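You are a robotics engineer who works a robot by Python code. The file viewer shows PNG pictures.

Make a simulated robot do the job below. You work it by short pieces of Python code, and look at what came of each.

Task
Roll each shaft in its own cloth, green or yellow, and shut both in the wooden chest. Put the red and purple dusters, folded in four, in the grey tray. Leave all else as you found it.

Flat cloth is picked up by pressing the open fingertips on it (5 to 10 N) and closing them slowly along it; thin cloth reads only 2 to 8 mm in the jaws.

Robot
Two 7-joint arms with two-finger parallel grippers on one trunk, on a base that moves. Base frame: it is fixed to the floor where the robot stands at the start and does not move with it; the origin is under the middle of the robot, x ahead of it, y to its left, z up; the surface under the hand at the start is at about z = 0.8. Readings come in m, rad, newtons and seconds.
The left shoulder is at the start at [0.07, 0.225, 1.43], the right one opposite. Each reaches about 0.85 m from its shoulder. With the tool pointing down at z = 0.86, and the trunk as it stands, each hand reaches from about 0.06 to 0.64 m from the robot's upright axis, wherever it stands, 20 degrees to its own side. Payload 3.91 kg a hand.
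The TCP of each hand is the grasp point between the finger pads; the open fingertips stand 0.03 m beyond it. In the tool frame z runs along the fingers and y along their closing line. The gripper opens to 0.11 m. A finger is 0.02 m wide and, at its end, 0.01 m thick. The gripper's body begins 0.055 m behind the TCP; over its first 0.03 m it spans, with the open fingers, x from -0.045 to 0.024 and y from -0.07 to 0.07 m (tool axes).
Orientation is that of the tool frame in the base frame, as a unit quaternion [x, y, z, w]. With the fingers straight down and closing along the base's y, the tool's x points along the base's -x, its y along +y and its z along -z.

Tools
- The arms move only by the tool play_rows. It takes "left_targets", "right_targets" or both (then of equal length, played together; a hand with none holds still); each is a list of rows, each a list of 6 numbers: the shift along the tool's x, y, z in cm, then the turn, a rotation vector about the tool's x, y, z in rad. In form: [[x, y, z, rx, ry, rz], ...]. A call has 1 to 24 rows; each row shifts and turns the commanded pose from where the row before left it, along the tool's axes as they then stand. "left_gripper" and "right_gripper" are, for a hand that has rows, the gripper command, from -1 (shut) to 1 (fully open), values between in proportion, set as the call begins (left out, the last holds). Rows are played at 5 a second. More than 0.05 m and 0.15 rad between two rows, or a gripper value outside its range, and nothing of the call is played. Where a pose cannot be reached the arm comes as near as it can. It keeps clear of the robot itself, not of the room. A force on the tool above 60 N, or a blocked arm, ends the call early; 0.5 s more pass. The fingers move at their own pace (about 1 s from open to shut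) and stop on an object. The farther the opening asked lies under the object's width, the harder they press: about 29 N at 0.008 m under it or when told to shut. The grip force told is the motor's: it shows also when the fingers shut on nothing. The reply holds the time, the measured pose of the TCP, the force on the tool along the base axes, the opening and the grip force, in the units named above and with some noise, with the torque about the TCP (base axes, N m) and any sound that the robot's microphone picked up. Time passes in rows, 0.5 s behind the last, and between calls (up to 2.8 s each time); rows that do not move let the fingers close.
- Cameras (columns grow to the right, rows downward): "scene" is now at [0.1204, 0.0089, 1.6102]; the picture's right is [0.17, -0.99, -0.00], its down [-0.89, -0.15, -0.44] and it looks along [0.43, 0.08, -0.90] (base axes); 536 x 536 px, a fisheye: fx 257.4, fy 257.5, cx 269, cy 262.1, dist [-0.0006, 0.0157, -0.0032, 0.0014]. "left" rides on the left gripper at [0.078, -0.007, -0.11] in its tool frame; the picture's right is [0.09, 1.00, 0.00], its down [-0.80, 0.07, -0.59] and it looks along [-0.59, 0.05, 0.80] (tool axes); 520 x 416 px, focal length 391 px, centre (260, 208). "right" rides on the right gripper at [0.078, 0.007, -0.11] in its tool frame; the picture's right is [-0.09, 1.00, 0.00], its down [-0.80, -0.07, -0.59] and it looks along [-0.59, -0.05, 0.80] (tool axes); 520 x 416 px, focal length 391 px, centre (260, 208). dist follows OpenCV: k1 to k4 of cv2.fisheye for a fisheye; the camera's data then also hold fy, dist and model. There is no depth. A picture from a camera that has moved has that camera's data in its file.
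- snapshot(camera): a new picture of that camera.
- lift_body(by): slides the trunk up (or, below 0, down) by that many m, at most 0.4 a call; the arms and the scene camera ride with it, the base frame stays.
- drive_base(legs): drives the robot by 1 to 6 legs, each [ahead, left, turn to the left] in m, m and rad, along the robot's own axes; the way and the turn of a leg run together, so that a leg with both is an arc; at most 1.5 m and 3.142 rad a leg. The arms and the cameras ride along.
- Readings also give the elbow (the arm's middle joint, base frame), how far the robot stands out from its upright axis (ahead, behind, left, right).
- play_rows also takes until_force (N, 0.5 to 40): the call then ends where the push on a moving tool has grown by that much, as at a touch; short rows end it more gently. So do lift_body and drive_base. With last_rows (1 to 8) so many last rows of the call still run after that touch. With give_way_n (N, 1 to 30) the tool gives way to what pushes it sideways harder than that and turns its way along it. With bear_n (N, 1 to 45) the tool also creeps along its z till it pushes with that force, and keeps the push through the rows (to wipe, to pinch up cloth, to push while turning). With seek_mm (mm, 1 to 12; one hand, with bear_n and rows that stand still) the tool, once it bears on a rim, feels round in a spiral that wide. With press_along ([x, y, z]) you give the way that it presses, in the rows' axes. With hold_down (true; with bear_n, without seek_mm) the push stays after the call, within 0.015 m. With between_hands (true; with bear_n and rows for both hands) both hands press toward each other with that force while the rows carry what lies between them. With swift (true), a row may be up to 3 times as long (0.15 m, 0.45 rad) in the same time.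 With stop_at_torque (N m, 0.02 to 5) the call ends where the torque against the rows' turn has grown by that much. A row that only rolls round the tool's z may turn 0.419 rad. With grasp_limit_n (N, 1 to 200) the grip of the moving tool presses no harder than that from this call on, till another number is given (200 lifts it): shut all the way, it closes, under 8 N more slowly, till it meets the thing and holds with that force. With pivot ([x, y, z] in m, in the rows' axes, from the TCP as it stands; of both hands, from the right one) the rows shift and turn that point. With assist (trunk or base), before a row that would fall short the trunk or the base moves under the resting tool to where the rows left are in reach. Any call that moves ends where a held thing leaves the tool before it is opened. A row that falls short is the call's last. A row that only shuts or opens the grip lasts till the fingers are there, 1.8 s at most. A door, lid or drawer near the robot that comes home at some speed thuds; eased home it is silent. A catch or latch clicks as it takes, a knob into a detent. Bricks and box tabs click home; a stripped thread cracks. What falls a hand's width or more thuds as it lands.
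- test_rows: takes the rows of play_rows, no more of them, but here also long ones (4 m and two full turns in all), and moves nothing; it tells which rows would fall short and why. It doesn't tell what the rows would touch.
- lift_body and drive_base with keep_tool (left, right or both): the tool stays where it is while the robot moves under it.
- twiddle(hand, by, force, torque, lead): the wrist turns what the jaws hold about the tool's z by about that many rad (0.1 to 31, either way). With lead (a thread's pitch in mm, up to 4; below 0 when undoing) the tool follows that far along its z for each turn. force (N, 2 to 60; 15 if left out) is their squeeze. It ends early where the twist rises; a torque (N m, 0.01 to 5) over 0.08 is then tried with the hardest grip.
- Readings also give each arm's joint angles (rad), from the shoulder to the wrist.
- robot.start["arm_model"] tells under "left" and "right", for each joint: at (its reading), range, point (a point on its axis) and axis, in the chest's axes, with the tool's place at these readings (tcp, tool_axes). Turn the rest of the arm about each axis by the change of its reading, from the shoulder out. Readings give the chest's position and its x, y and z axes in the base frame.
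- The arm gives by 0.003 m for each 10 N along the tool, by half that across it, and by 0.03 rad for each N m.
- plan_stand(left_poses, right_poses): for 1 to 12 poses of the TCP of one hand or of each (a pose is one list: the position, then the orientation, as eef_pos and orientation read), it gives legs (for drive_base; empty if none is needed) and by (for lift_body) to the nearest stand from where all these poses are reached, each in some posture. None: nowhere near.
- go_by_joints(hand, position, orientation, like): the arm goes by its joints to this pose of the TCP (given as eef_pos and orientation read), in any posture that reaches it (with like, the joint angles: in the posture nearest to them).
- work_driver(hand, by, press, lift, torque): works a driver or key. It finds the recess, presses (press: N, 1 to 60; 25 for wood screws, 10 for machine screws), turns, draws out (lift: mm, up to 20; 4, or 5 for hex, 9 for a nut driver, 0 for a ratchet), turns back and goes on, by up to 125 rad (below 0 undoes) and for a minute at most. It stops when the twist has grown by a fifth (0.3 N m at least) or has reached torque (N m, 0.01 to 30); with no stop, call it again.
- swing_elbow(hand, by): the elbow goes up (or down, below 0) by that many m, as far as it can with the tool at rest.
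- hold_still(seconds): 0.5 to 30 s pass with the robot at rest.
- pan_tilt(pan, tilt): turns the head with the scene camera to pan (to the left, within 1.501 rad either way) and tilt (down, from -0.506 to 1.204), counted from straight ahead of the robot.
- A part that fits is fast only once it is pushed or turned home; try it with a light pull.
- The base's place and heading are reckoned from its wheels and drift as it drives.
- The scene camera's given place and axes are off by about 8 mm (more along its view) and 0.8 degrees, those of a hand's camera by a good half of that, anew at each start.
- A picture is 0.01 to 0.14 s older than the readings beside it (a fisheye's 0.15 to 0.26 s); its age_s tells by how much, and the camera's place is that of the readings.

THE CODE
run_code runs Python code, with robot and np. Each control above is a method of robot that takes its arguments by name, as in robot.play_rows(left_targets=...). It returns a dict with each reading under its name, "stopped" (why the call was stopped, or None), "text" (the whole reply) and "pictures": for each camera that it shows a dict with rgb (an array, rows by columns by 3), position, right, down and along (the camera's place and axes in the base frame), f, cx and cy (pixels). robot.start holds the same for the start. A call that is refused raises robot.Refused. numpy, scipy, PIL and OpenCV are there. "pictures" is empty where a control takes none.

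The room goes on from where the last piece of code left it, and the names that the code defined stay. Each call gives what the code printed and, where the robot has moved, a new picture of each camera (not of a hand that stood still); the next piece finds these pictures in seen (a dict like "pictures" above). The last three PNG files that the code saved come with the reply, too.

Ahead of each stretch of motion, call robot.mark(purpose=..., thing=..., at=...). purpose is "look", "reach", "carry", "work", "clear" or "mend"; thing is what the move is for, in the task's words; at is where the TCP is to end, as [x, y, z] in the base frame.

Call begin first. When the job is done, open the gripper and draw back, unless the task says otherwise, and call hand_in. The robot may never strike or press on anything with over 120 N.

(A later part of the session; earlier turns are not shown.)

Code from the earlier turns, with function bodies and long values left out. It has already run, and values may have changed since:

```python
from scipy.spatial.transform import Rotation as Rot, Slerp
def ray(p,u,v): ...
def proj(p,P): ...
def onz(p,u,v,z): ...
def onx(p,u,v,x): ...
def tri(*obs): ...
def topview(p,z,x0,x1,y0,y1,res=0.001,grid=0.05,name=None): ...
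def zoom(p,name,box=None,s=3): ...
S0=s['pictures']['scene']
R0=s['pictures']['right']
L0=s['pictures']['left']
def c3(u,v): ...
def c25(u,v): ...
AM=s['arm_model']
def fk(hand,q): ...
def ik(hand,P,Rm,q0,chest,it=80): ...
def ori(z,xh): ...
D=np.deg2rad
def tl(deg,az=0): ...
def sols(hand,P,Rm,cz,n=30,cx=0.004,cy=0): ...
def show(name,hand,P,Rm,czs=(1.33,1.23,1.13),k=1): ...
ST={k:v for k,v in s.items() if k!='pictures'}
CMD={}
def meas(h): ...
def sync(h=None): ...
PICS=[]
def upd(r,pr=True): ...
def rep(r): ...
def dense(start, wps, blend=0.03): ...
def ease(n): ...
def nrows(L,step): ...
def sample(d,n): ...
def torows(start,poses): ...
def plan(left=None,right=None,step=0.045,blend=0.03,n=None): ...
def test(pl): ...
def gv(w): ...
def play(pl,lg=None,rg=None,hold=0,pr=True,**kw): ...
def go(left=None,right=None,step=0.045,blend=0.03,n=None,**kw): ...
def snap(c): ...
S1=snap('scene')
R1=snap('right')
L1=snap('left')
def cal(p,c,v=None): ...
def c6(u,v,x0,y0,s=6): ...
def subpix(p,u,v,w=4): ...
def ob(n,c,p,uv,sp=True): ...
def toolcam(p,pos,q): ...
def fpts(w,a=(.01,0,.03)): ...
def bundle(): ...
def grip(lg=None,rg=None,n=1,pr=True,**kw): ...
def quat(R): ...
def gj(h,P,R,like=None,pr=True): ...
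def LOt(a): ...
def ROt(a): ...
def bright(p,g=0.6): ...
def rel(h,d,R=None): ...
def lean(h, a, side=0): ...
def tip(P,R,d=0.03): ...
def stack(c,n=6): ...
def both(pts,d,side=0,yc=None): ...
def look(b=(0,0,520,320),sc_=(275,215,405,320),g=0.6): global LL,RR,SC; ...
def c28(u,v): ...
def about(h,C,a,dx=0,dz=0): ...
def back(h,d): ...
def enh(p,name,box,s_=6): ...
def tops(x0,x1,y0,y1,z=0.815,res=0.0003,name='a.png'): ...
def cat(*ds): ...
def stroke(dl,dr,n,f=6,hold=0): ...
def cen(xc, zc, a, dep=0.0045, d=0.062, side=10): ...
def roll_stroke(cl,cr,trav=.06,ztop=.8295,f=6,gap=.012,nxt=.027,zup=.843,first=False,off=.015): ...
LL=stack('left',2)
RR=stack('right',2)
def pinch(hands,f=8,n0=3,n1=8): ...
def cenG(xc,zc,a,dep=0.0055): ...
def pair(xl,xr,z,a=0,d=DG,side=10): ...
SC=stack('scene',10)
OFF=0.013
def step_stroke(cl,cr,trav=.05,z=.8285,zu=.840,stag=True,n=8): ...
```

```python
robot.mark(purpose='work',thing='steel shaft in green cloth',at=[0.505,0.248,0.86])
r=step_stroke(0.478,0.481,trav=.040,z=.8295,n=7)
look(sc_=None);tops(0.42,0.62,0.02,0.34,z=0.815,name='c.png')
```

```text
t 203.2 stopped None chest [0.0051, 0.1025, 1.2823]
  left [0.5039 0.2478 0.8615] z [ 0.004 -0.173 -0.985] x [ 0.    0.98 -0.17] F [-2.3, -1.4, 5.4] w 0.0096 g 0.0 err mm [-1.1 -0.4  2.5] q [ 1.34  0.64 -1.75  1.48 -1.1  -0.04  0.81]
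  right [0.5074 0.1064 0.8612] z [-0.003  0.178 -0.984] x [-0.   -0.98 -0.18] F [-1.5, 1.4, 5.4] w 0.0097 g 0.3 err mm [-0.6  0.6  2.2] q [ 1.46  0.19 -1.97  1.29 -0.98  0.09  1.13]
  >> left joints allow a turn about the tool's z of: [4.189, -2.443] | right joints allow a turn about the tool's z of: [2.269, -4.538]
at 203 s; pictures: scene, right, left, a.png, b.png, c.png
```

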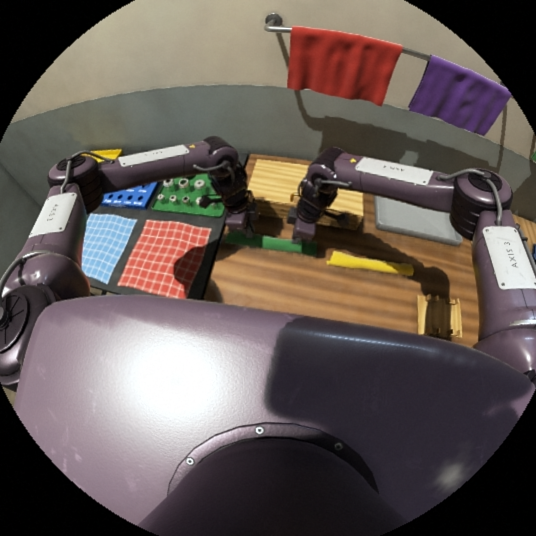

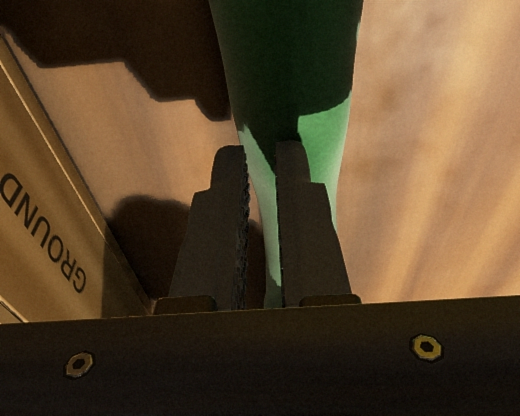

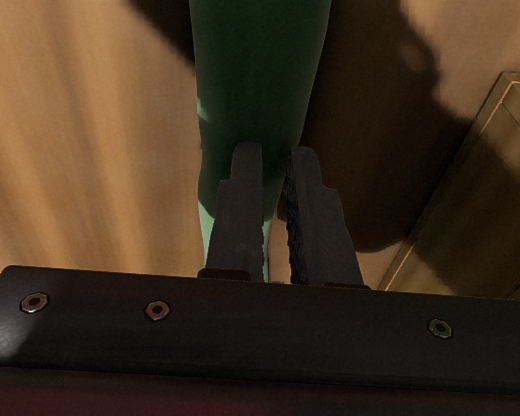

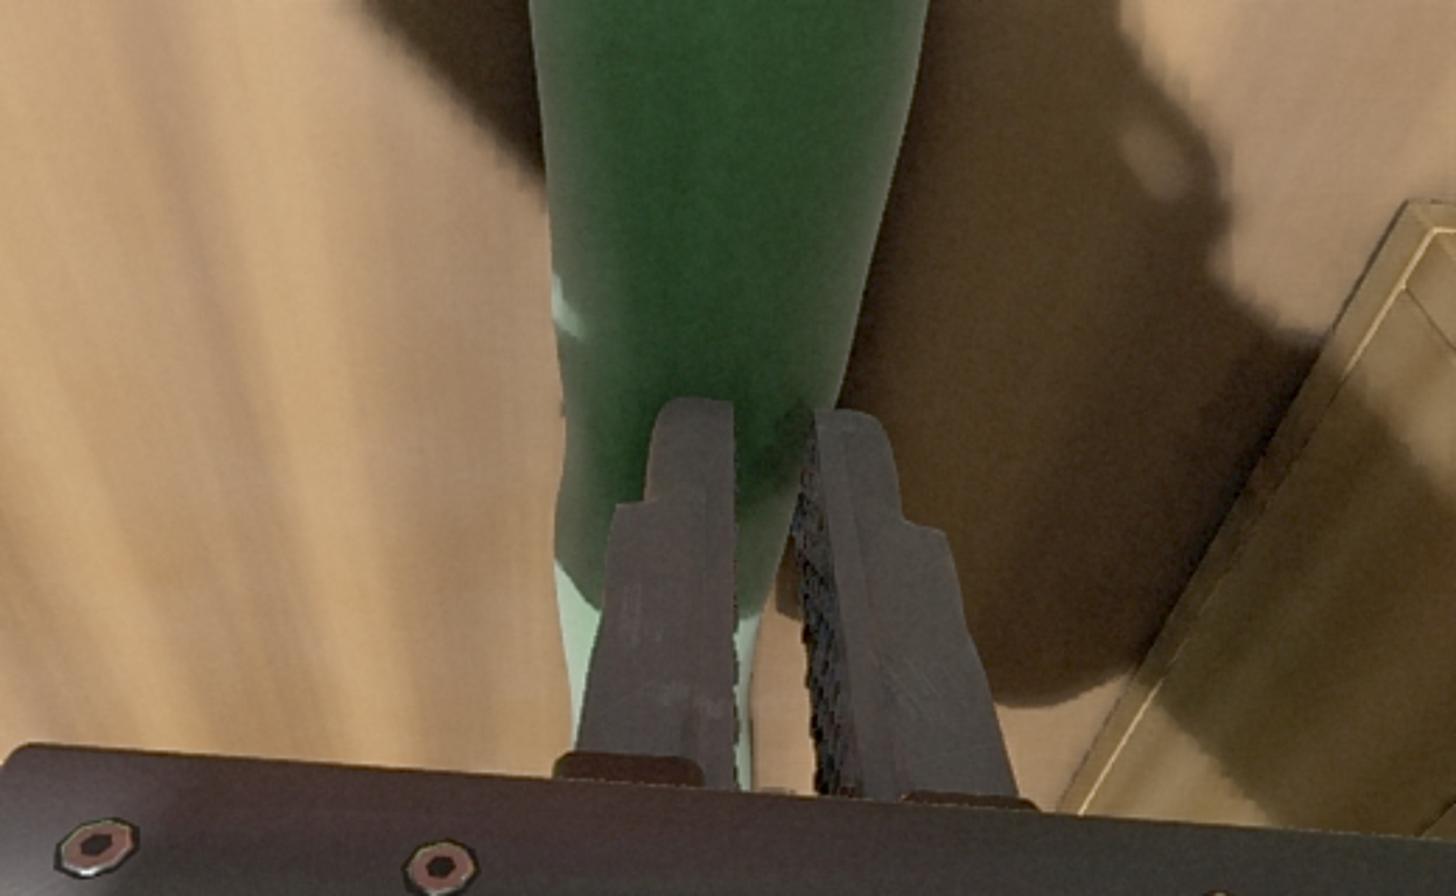

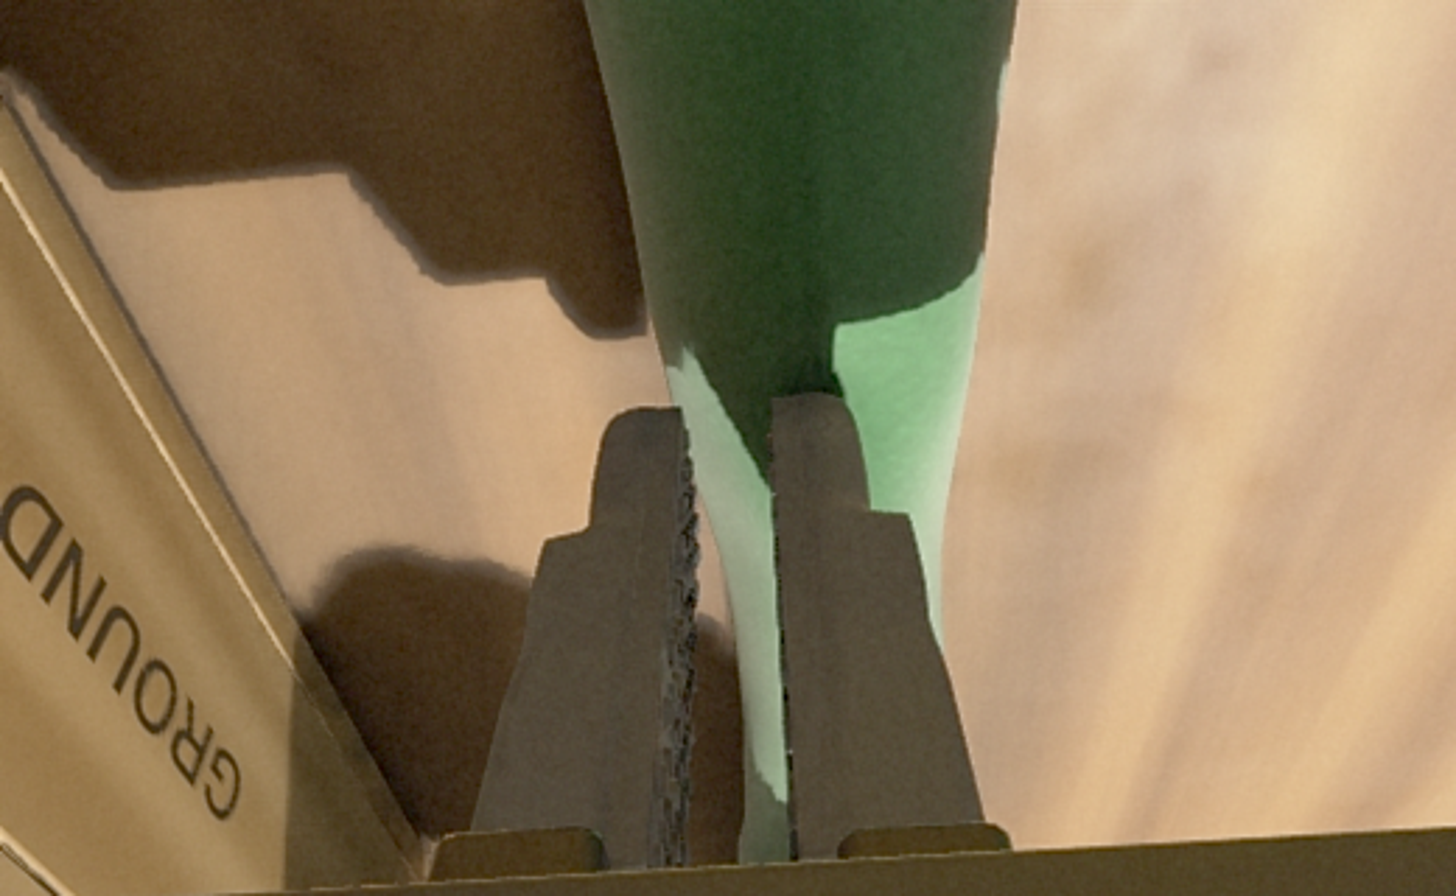

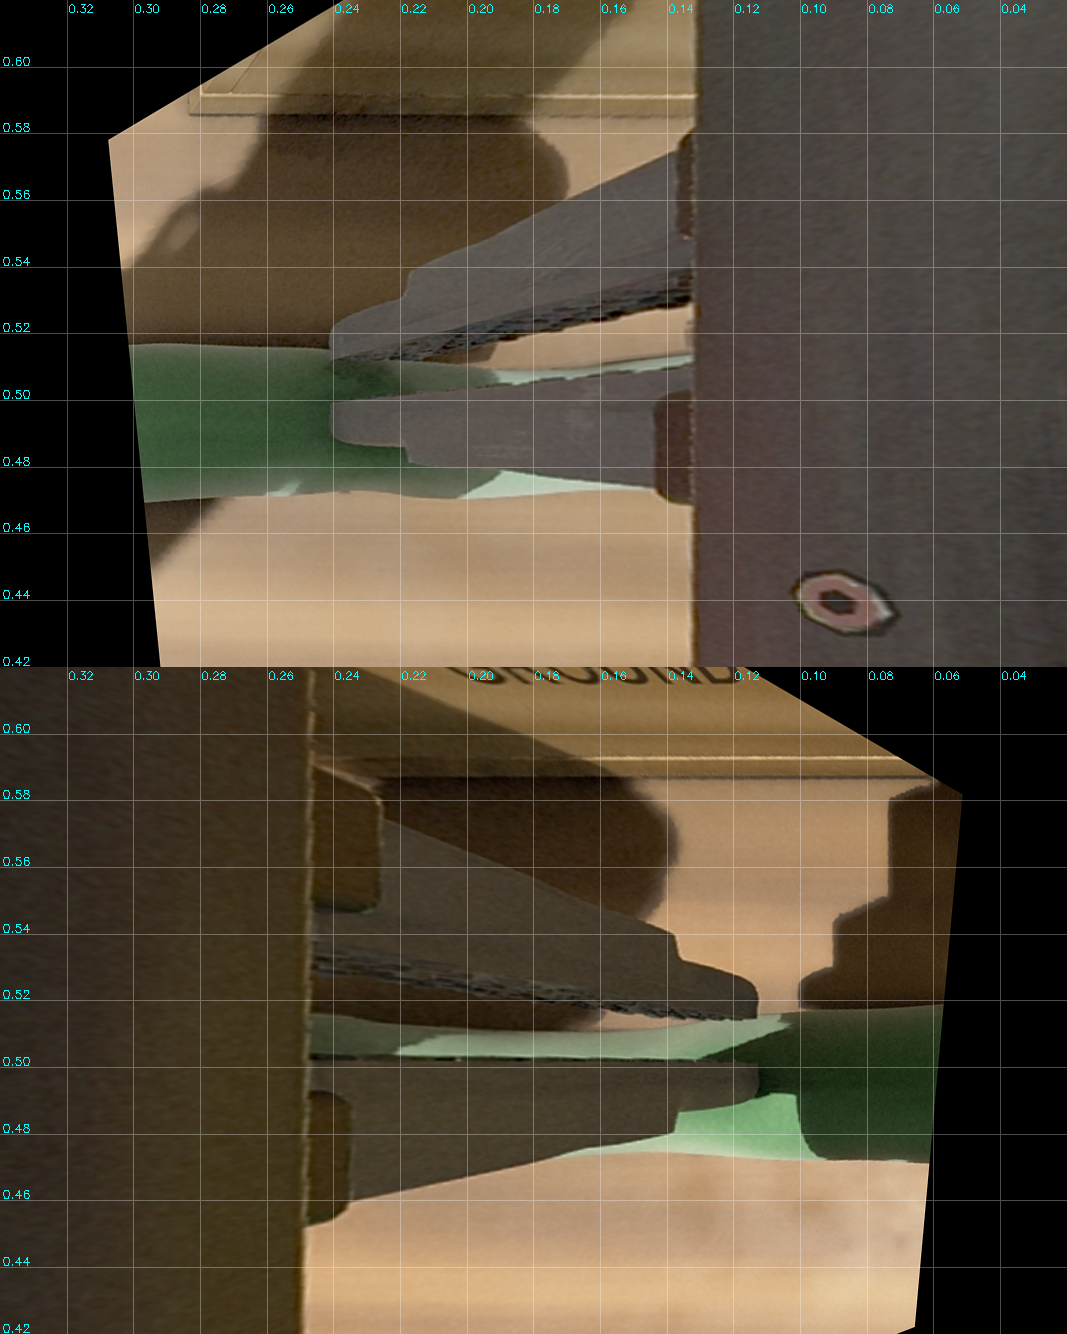

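```python
print(len(PICS))
H0=np.array([[0.612,0.099,0.92]])
for i,(cname,p) in enumerate(PICS):
    q=cal(p,cname);uv=proj(q,H0)[0];d=(H0[0]-np.array(q['position']))
    if cname!='scene' and 0<uv[0]<520 and 0<uv[1]<300 and d@np.array(q['along'])>0: print(i,cname,np.round(q['position'],3),uv.round())
print([ (i,np.round(p['position'],2).tolist()) for i,(cn,p) in enumerate(PICS) if cn=='scene'][::6])
for nm,p,cn in(('S0',S0,'scene'),('S1',S1,'scene'),('L0',L0,'left'),('L1',L1,'left'),('R0',R0,'right'),('R1',R1,'right')):
    q=cal(p,cn);print(nm,np.round(q['position'],3),proj(q,H0)[0].round())
```

```text
6
2 left [0.401 0.022 1.43 ] [300. 119.]
[(0, [0.12, 0.01, 1.46])]
S0 [0.118 0.009 1.61 ] [270. 217.]
S1 [0.117 0.009 1.46 ] [270. 186.]
L0 [0.401 0.022 1.579] [293.  83.]
L1 [0.401 0.022 1.43 ] [300. 119.]
R0 [ 0.269 -0.411  1.536] [569. 138.]
R1 [ 0.269 -0.411  1.386] [636. 185.]
at 203 s; pictures: none, as the robot has not moved
```

```python
l0=cal(L0,'left');l1=cal(L1,'left');s0=cal(S0,'scene');s1=cal(S1,'scene')
zoom(l1,'a.png',(160,0,460,200),5);zoom(l0,'b.png',(160,0,460,200),5);zoom(s1,'c.png',(190,130,360,230),8)
```

```text
at 203 s; pictures: a.png, b.png, c.png
```

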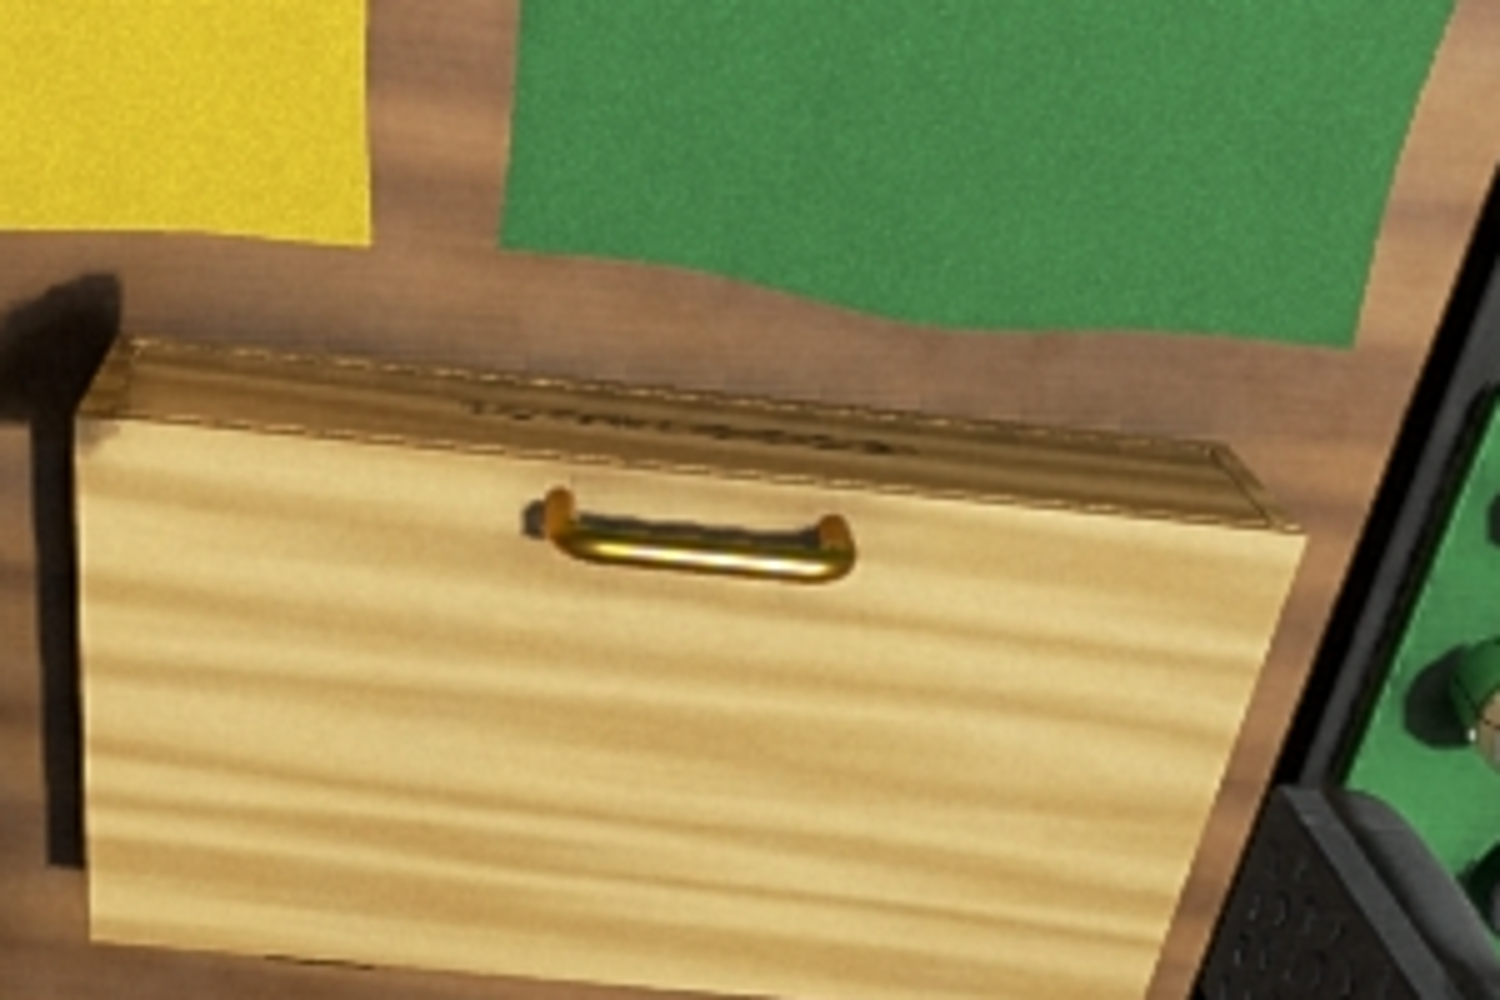

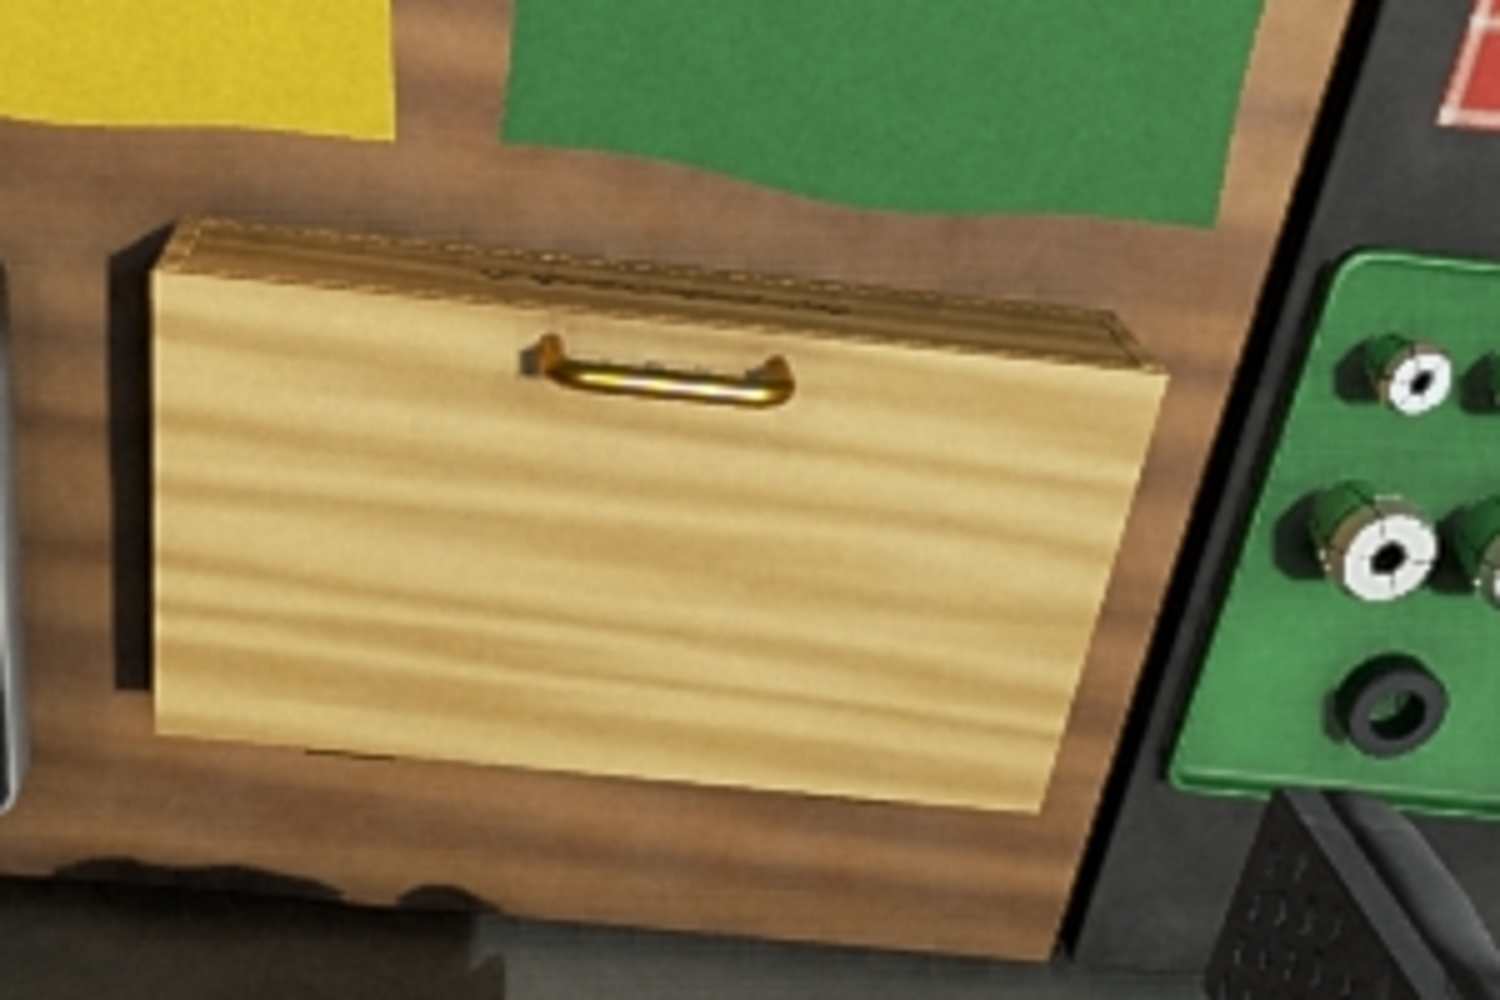

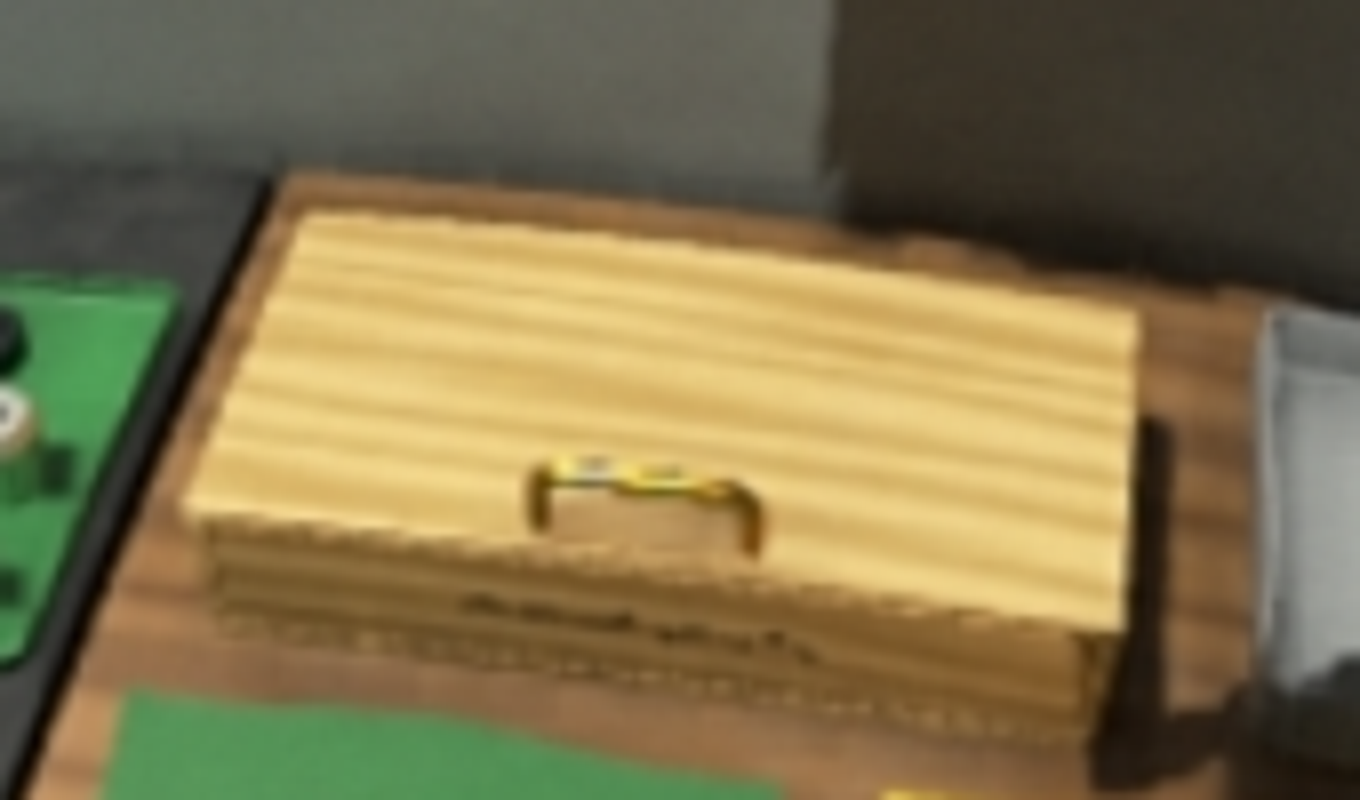

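```python
A=lambda u,v:(l1,160+u/5-.5,v/5-.5);B=lambda u,v:(l0,160+u/5-.5,v/5-.5);C=lambda u,v:(s1,190+u/8-.5,130+v/8-.5)
for nm,o in dict(lidFL=(A(1306,536),B(1169,376),C(186,508)),lidFR=(A(76,416),B(153,268),C(1124,630)),lidBR=(A(91,940),B(157,734),C(1139,312)),lidBL=(B(1039,812),C(305,213)),
  postR=(A(559,500),B(549,345),C(750,553)),postL=(A(834,527),B(776,366),C(540,527)),barR=(A(600,547),B(585,378),C(718,488)),barL=(A(815,567),B(762,392),C(568,468)),barM=(A(708,558),B(672,386),C(643,478)),
  botFR=(A(118,338),B(181,220),C(1090,755)),botFL=(A(1225,443),B(1112,312),C(215,637))).items():
    X_,e=tri(*o);print(nm,X_.round(4),e)
print(onz(*B(305,751),0.875),onz(*B(395,759),0.875))
print(onz(LL,1408/2.8,200/2.8,0.8))
```

```text
lidFL [0.5918 0.2743 0.885 ] [0.0009, 0.0019, 0.0027]
lidFR [ 0.5893 -0.0783  0.8883] [0.0002, 0.0005, 0.0004]
lidBR [ 0.7704 -0.0801  0.8785] [0.0004, 0.0002, 0.0003]
lidBL [0.7719 0.2776 0.8772] [0.001, 0.001]
postR [0.6029 0.0586 0.8829] [0.0004, 0.0006, 0.0007]
postL [0.6029 0.1382 0.8824] [0.0007, 0.0003, 0.001]
barR [0.6028 0.0702 0.9161] [0.0013, 0.0007, 0.0017]
barL [0.6013 0.1276 0.9187] [0.0007, 0.0017, 0.0024]
barM [0.6027 0.0989 0.9164] [0.0003, 0.0003, 0.0003]
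botFR [ 0.5936 -0.0803  0.8032] [0.0004, 0.0004, 0.0001]
botFL [0.5929 0.2766 0.802 ] [0.0004, 0.0009, 0.0011]
[ 0.7743 -0.0214  0.875 ] [0.7743 0.0149 0.875 ]
[0.5963 0.2768 0.8   ]
at 203 s; pictures: none, as the robot has not moved
```

```python
HG=np.array([0.772,0,0.872]);BAR=np.array([0.6035,0.0985,0.917])
Ry=lambda a:Rot.from_rotvec([0,D(a),0]).as_matrix()
def barp(th,dy=0): return HG+Ry(th)@(BAR-HG)+[0,dy,0]
def lidpose(th,t,side,dep=0.014,dy=0.0):
    R=lean('left',-t,side);return (barp(th,dy)-dep*R[:,2],R)
def rollpose(x,y,z,t,side,dep=0.006):
    return tip([x,y,z],lean('right',-t,side),0.03-dep)
qL=np.array(ST['left_joint angles']);qR=np.array(ST['right_joint angles'])
def mg(h,q):
    rg=np.array(AM[h]['range']);return np.minimum(q-rg[:,0],rg[:,1]-q).min()
for cz in(1.28,1.22,1.16):
    print('cz',cz)
    for th,t,side in((0,60,25),(0,60,35),(40,52,30),(75,45,25),(75,45,35),(80,45,30)):
        P,R=lidpose(th,t,side);q,e=ik('left',P,R,qL,[0.005,0.1025,cz],200);print(' L',th,t,side,P.round(3),round(e,4),q.round(2),round(mg('left',q),2))
    for x,y,z,t,side in((.494,.177,.816,15,10),(.476,-.129,.815,15,10),(.65,.099,.826,5,10),(.65,.099,.826,10,10),(.703,.099,.826,20,10),(.703,.099,.826,20,20),(.66,.099,.92,20,10)):
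        P,R=rollpose(x,y,z,t,side);q,e=ik('right',P,R,qR,[0.005,0.1025,cz],200);print(' R',x,y,t,side,P.round(3),round(e,4),q.round(2),round(mg('right',q),2))
# finger profile from the left camera
p,Rm=meas('left')
def ontool(pic,u,v,xt):
    o,d=ray(pic,u,v);o=Rm.T@(o-p);d=Rm.T@d;return o+d*(xt-o[0])/d[0]
for u,v in((655,410),(733,402),(645,500),(615,505),(582,750),(560,760),(737,760),(880,415),(903,520),(945,535),(1020,795)):
    print(u,v,ontool(LL,u/2.8,v/2.8,0.01).round(4))
```

```text
cz 1.28
 L 0 60 25 [0.593 0.104 0.923] 0.0 [ 1.23  0.55 -1.97  1.63  0.2  -0.62  0.17] 0.6
 L 0 60 35 [0.594 0.107 0.923] 0.0 [ 1.14  0.63 -1.86  1.59  0.21 -0.35  0.08] 0.7
 L 40 52 30 [0.662 0.106 1.022] 0.0001 [ 1.37  0.57 -1.68  1.52 -0.32 -0.35  0.41] 0.89
 L 75 45 25 [0.763 0.104 1.055] 0.0001 [ 1.49  0.25 -1.64  0.94 -0.59 -0.09  0.46] 0.66
 L 75 45 35 [0.764 0.107 1.055] 0.0002 [ 1.44  0.29 -1.59  0.9  -0.51  0.11  0.37] 0.69
 L 80 45 30 [0.778 0.105 1.054] 0.0 [ 1.47  0.21 -1.62  0.8  -0.55  0.07  0.38] 0.62
 R 0.494 0.177 15 10 [0.488 0.173 0.839] 0.0 [ 1.4   0.06 -2.01  1.36 -0.85 -0.27  1.25] 0.47
 R 0.476 -0.129 15 10 [ 0.47  -0.133  0.838] 0.0002 [ 1.52  0.96 -2.19  1.78 -0.62 -0.21  0.7 ] 0.38
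 R 0.65 0.099 5 10 [0.648 0.095 0.85 ] 0.0002 [ 1.31 -0.28 -2.39  0.22 -0.83  0.68  0.91] 0.13
 R 0.65 0.099 10 10 [0.646 0.095 0.849] 0.0001 [ 1.38 -0.1  -2.11  0.55 -0.86  0.31  0.84] 0.3
 R 0.703 0.099 20 10 [0.695 0.095 0.848] 0.0002 [ 1.3  -0.21 -2.18  0.29 -0.72  0.32  0.8 ] 0.19
 R 0.703 0.099 20 20 [0.695 0.091 0.847] 0.0001 [ 1.31 -0.04 -2.06  0.47 -0.59  0.33  0.74] 0.36
 R 0.66 0.099 20 10 [0.652 0.095 0.942] 0.0001 [ 1.59  0.13 -1.99  1.04 -0.87  0.04  0.96] 0.53
cz 1.22
 L 0 60 25 [0.593 0.104 0.923] 0.0001 [ 1.32  0.63 -1.88  1.77  0.03 -0.67  0.24] 0.68
 L 0 60 35 [0.594 0.107 0.923] 0.0002 [ 1.23  0.7  -1.79  1.73  0.07 -0.41  0.13] 0.77
 L 40 52 30 [0.662 0.106 1.022] 0.0 [ 1.47  0.6  -1.61  1.58 -0.47 -0.34  0.49] 0.93
 L 75 45 25 [0.763 0.104 1.055] 0.0002 [ 1.59  0.26 -1.6   0.97 -0.7  -0.07  0.5 ] 0.67
 L 75 45 35 [0.764 0.107 1.055] 0.0 [ 1.54  0.31 -1.55  0.94 -0.62  0.11  0.41] 0.71
 L 80 45 30 [0.778 0.105 1.054] 0.0 [ 1.57  0.23 -1.58  0.84 -0.65  0.07  0.42] 0.63
 R 0.494 0.177 15 10 [0.488 0.173 0.839] 0.0 [ 1.52  0.11 -1.94  1.48 -0.97 -0.24  1.33] 0.5
 R 0.476 -0.129 15 10 [ 0.47  -0.133  0.838] 0.0 [ 1.65  1.04 -2.13  1.9  -0.78 -0.18  0.75] 0.43
 R 0.65 0.099 5 10 [0.648 0.095 0.85 ] 0.0002 [ 1.49 -0.13 -2.12  0.51 -1.01  0.48  0.83] 0.27
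 R 0.65 0.099 10 10 [0.646 0.095 0.849] 0.0 [ 1.51 -0.   -2.04  0.76 -0.94  0.28  0.89] 0.4
 R 0.703 0.099 20 10 [0.695 0.095 0.848] 0.0001 [ 1.47 -0.06 -2.07  0.62 -0.81  0.2   0.84] 0.34
 R 0.703 0.099 20 20 [0.695 0.091 0.847] 0.0 [ 1.45  0.08 -1.99  0.72 -0.68  0.26  0.78] 0.48
 R 0.66 0.099 20 10 [0.652 0.095 0.942] 0.0001 [ 1.7   0.16 -1.94  1.11 -0.96  0.08  0.99] 0.5
cz 1.16
 L 0 60 25 [0.593 0.104 0.923] 0.0 [ 1.41  0.68 -1.78  1.87 -0.18 -0.7   0.36] 0.65
 L 0 60 35 [0.594 0.107 0.923] 0.0001 [ 1.32  0.75 -1.71  1.84 -0.1  -0.45  0.23] 0.68
 L 40 52 30 [0.662 0.106 1.022] 0.0 [ 1.56  0.6  -1.55  1.6  -0.62 -0.31  0.57] 0.85
 L 75 45 25 [0.763 0.104 1.055] 0.0 [ 1.69  0.25 -1.56  0.94 -0.8  -0.04  0.52] 0.65
 L 75 45 35 [0.764 0.107 1.055] 0.0 [ 1.64  0.3  -1.52  0.93 -0.72  0.13  0.44] 0.7
 L 80 45 30 [0.778 0.105 1.054] 0.0001 [ 1.66  0.22 -1.55  0.82 -0.75  0.1   0.44] 0.62
 R 0.494 0.177 15 10 [0.488 0.173 0.839] 0.0 [ 1.63  0.14 -1.86  1.57 -1.07 -0.17  1.39] 0.4
 R 0.476 -0.129 15 10 [ 0.47  -0.133  0.838] 0.0 [ 1.77  1.1  -2.06  1.99 -0.94 -0.12  0.81] 0.5
 R 0.65 0.099 5 10 [0.648 0.095 0.85 ] 0.0002 [ 1.61 -0.06 -2.05  0.66 -1.09  0.46  0.84] 0.34
 R 0.65 0.099 10 10 [0.646 0.095 0.849] 0.0002 [ 1.63  0.05 -1.99  0.87 -1.03  0.29  0.91] 0.43
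 R 0.703 0.099 20 10 [0.695 0.095 0.848] 0.0 [ 1.6   0.   -2.01  0.75 -0.9   0.2   0.86] 0.41
 R 0.703 0.099 20 20 [0.695 0.091 0.847] 0.0 [ 1.57  0.14 -1.95  0.86 -0.77  0.25  0.81] 0.54
 R 0.66 0.099 20 10 [0.652 0.095 0.942] 0.0002 [ 1.8   0.18 -1.9   1.13 -1.06  0.13  1.  ] 0.41
655 410 [ 0.01   -0.0162  0.0248]
733 402 [ 0.01   -0.0055  0.0292]
645 500 [ 0.01   -0.016   0.0017]
615 505 [ 0.01   -0.0194  0.    ]
582 750 [ 0.01   -0.0188 -0.0402]
560 760 [ 0.01   -0.0206 -0.0416]
737 760 [ 0.01   -0.0052 -0.0401]
880 415 [0.01   0.0152 0.0293]
903 520 [0.01  0.015 0.002]
945 535 [ 0.01    0.0197 -0.0005]
1020 795 [ 0.01    0.0198 -0.0419]
at 203 s; pictures: none, as the robot has not moved
```

```python
def lidpose(th,t,side=35,dep=0.012,dy=0.008):
    R=lean('left',-t,side);return (barp(th,dy)-dep*R[:,2],R)
def rollpose(x,y,z,t,side=18,dep=0.004):
    return tip([x,y,z],lean('right',-t,side),0.03-dep)
sync()
up=np.array([0,0,0.07])
P,R=lidpose(0,62);Lpre=(P-0.045*R[:,2]+up,R)
P,R=rollpose(.476,-.129,.8146,5);Rpre=(P-0.04*R[:,2]+up,R)
pl=plan(left=[rel('left',[0,0,0.025]),(np.array([0.515,0.235,0.95]),lean('left',-20,18)),Lpre],right=[rel('right',[0,0,0.025]),(np.array([0.49,0.03,0.935]),lean('right',-2,13)),Rpre],blend=0.02,step=0.035)
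print(len(pl['left']))
r=test(pl)
if 'every row' in r['text']:
    robot.mark(purpose='reach',thing='chest handle and yellow roll',at=[float(v) for v in Lpre[0]])
    n=len(pl['left'])
    r=play({h:pl[h][:2] for h in pl},pr=False)
    r=play({h:pl[h][2:] for h in pl},lg=0.028,rg=0.052)
    look(b=(0,0,520,320),sc_=(190,130,430,300))
```

```text
15
test: every row is in reach
t 208.1 stopped None chest [0.0054, 0.1009, 1.2825]
  left [0.5623 0.1392 1.0064] z [ 0.724 -0.573 -0.384] x [ 0.5   0.82 -0.27] F [1.4, 1.8, -2.8] w 0.0276 g 0.1 err mm [ 0.   0.  -2.5] q [ 1.21  0.88 -1.78  1.93  0.12 -0.43  0.04]
  right [ 0.4699 -0.1496  0.9444] z [ 0.088  0.306 -0.948] x [ 0.03 -0.95 -0.31] F [-1.9, -0.6, 0.5] w 0.0516 g 0.1 err mm [-0.6 -0.2 -2.7] q [ 1.7   1.11 -2.02  1.84 -0.96  0.14  0.71]
  >> left joints allow a turn about the tool's z of: [3.491, -4.014] | right joints allow a turn about the tool's z of: [2.269, -3.84]
at 208 s; pictures: scene, right, left, a.png, b.png, c.png
```

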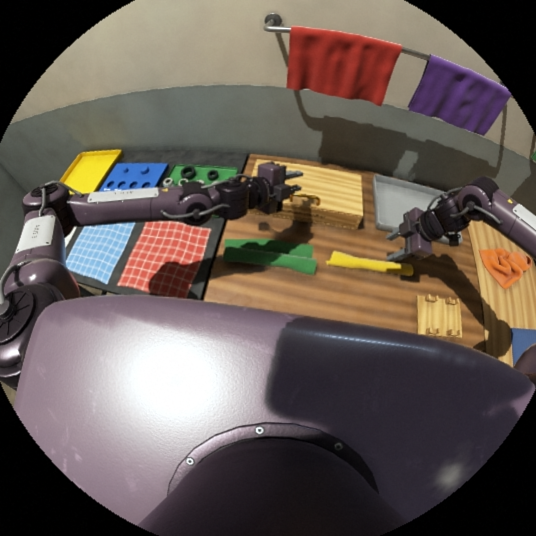

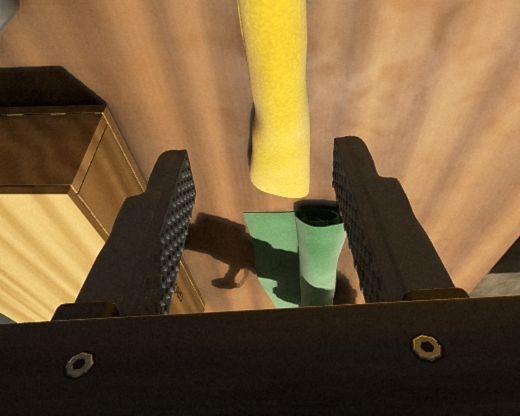

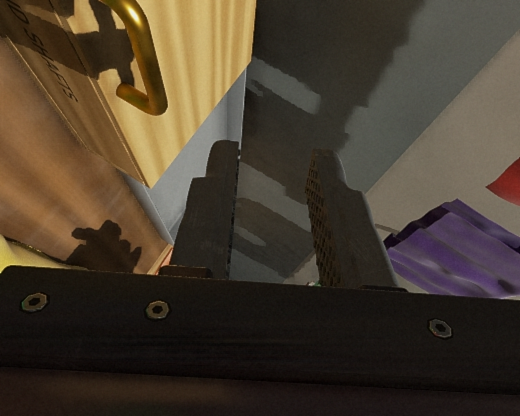

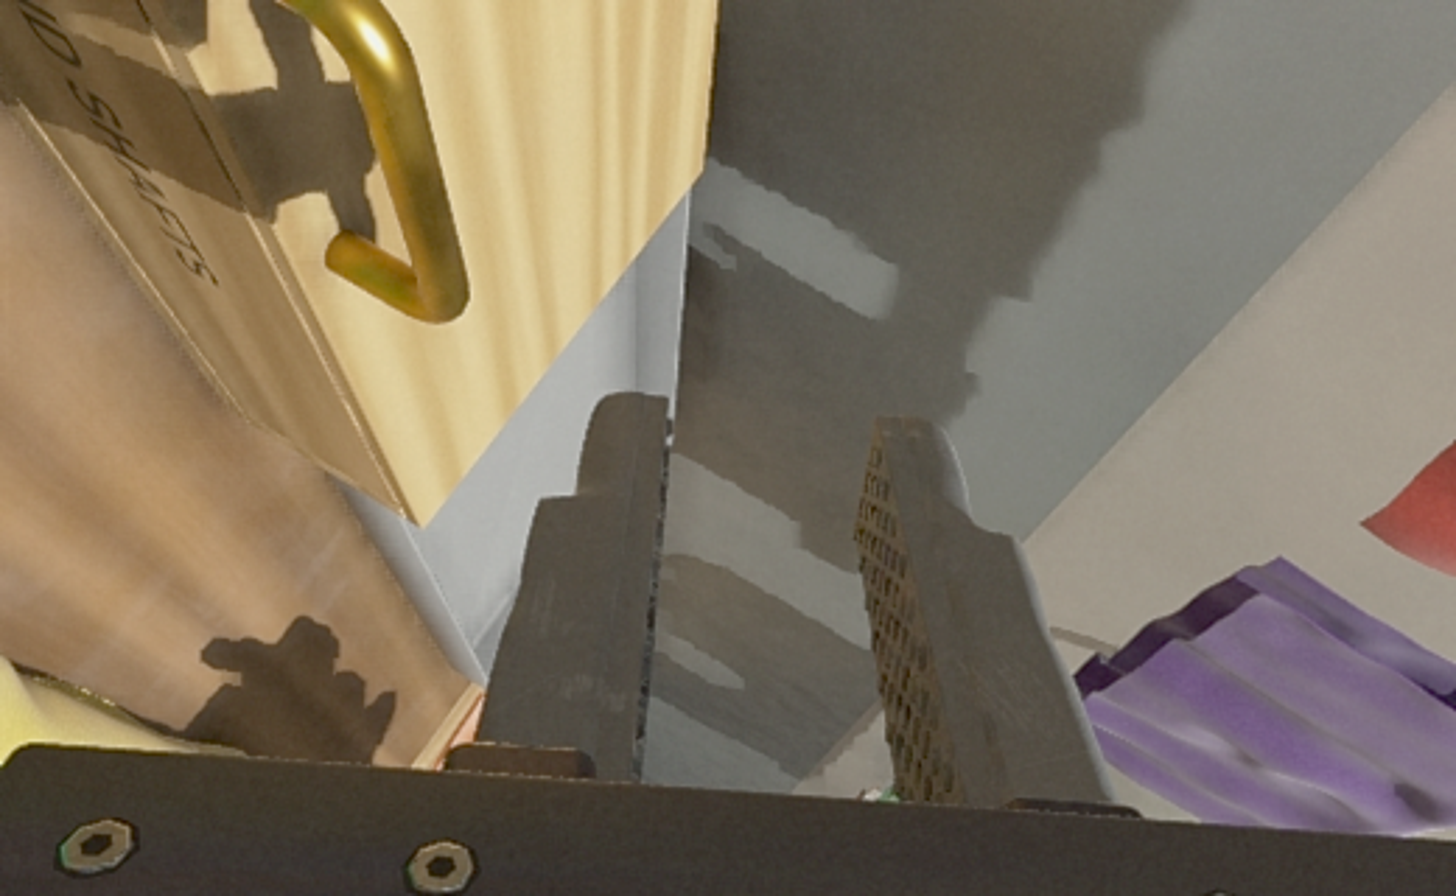

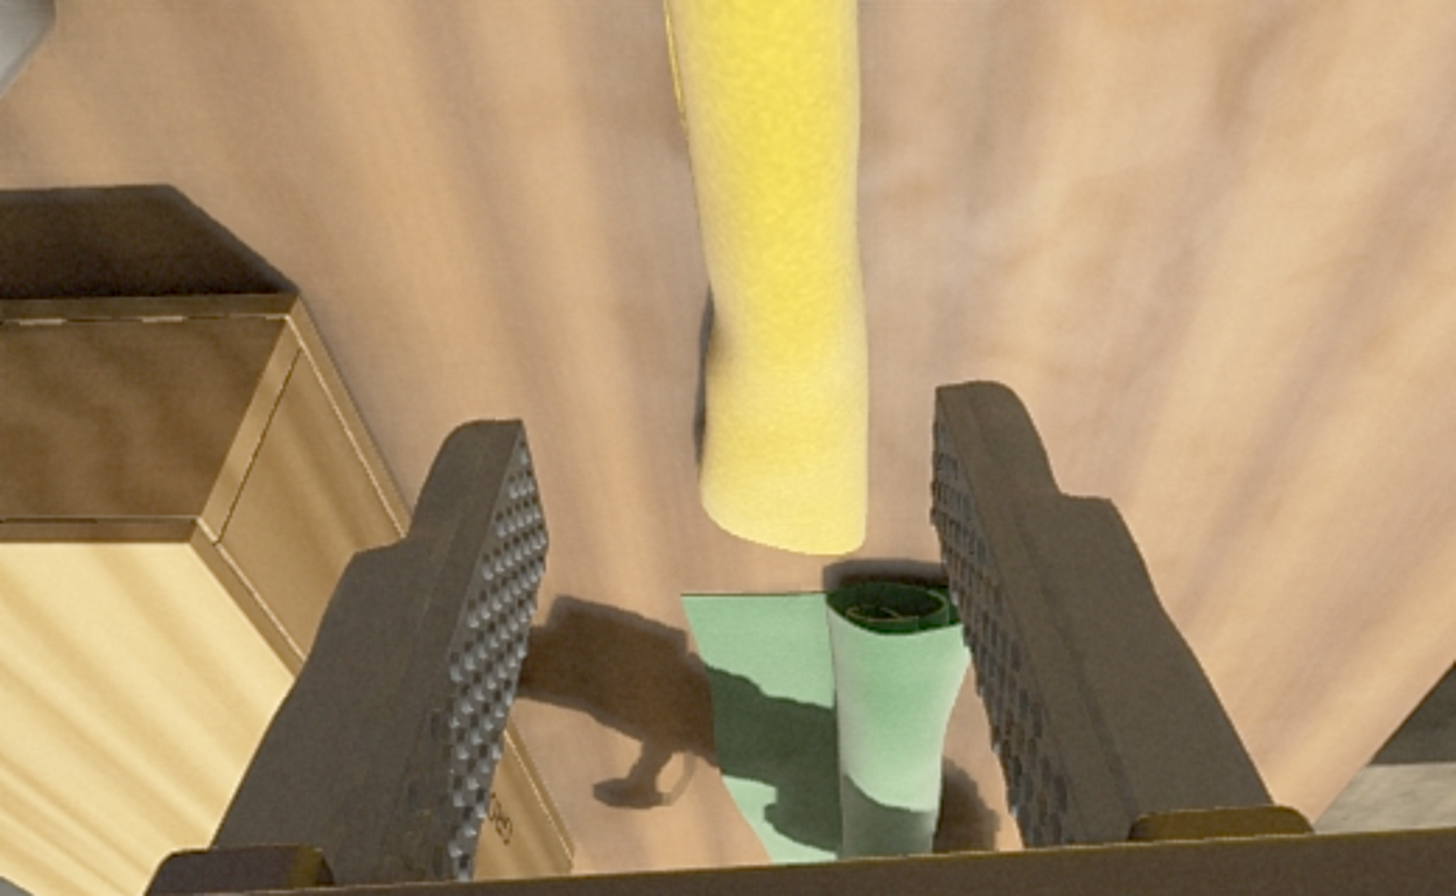

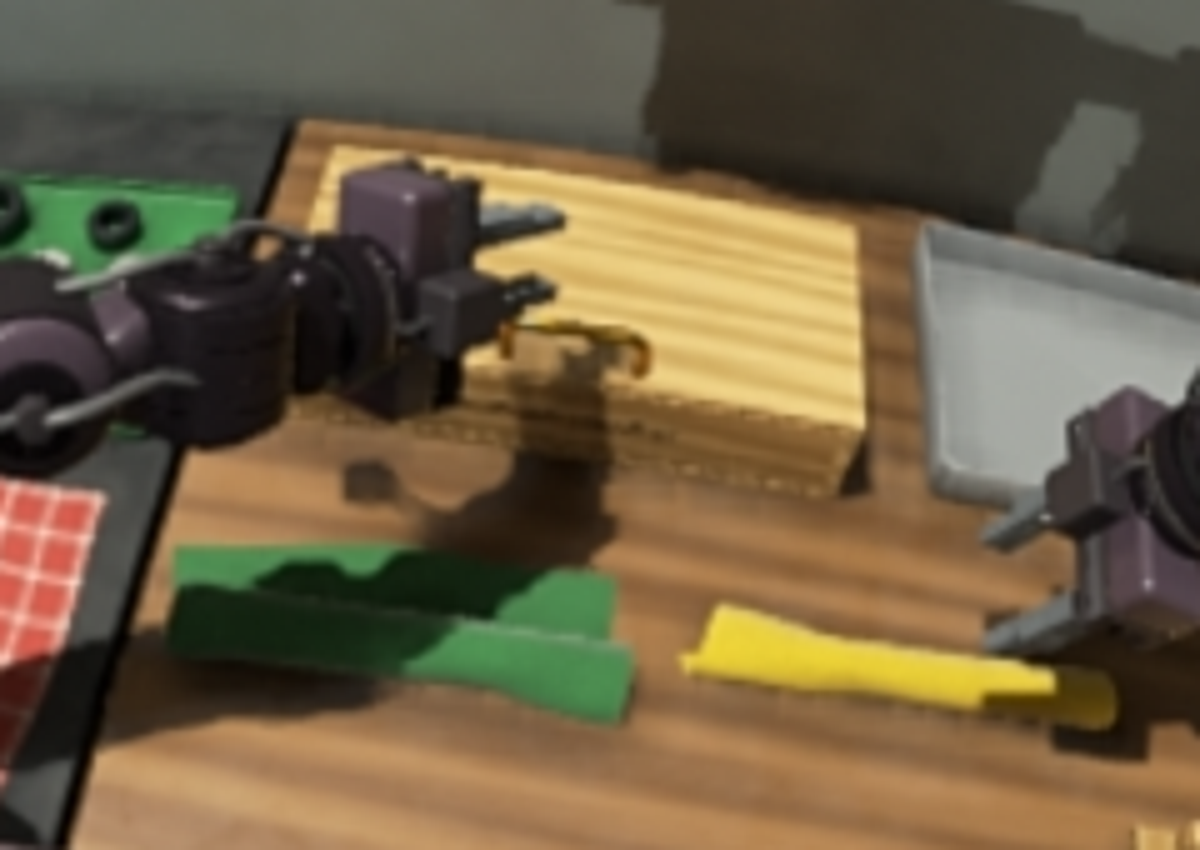

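```python
a=topview(SC,0.815,0.36,0.60,-0.30,0.36,res=0.0005,grid=0.02,name='a.png')
b=topview(bright(RR,.7),0.815,0.36,0.60,-0.20,0.30,res=0.0004,grid=0.02,name='b.png')
zoom(bright(RR,.5),'c.png',(270,180,370,260),12)
for u,v in((681,595),(715,760),(770,860)):print(onz(RR,u/2.8,v/2.8,0.801))
print('bar',tri(A(600,547),B(585,378),C(718,488),(LL,438/2.8,270/2.8)),tri(A(559,500),B(549,345),C(750,553),(LL,343/2.8,252/2.8)))
print(proj(LL,np.array([barp(0,-.028),barp(0,0),barp(0,.028)]))*2.8)
LLa,RRa=LL,RR
```

```text
[0.5117 0.0548 0.801 ]
[0.5111 0.1808 0.801 ]
[0.4924 0.2954 0.801 ]
bar (array([0.6065, 0.071 , 0.9099]), [0.0022, 0.0016, 0.0021, 0.0019]) (array([0.6039, 0.0588, 0.8827]), [0.0014, 0.0009, 0.0009, 0.0027])
[[453.5818 306.5928]
 [429.0425 218.6157]
 [396.8206 103.095 ]]
at 208 s; pictures: a.png, b.png, c.png
```

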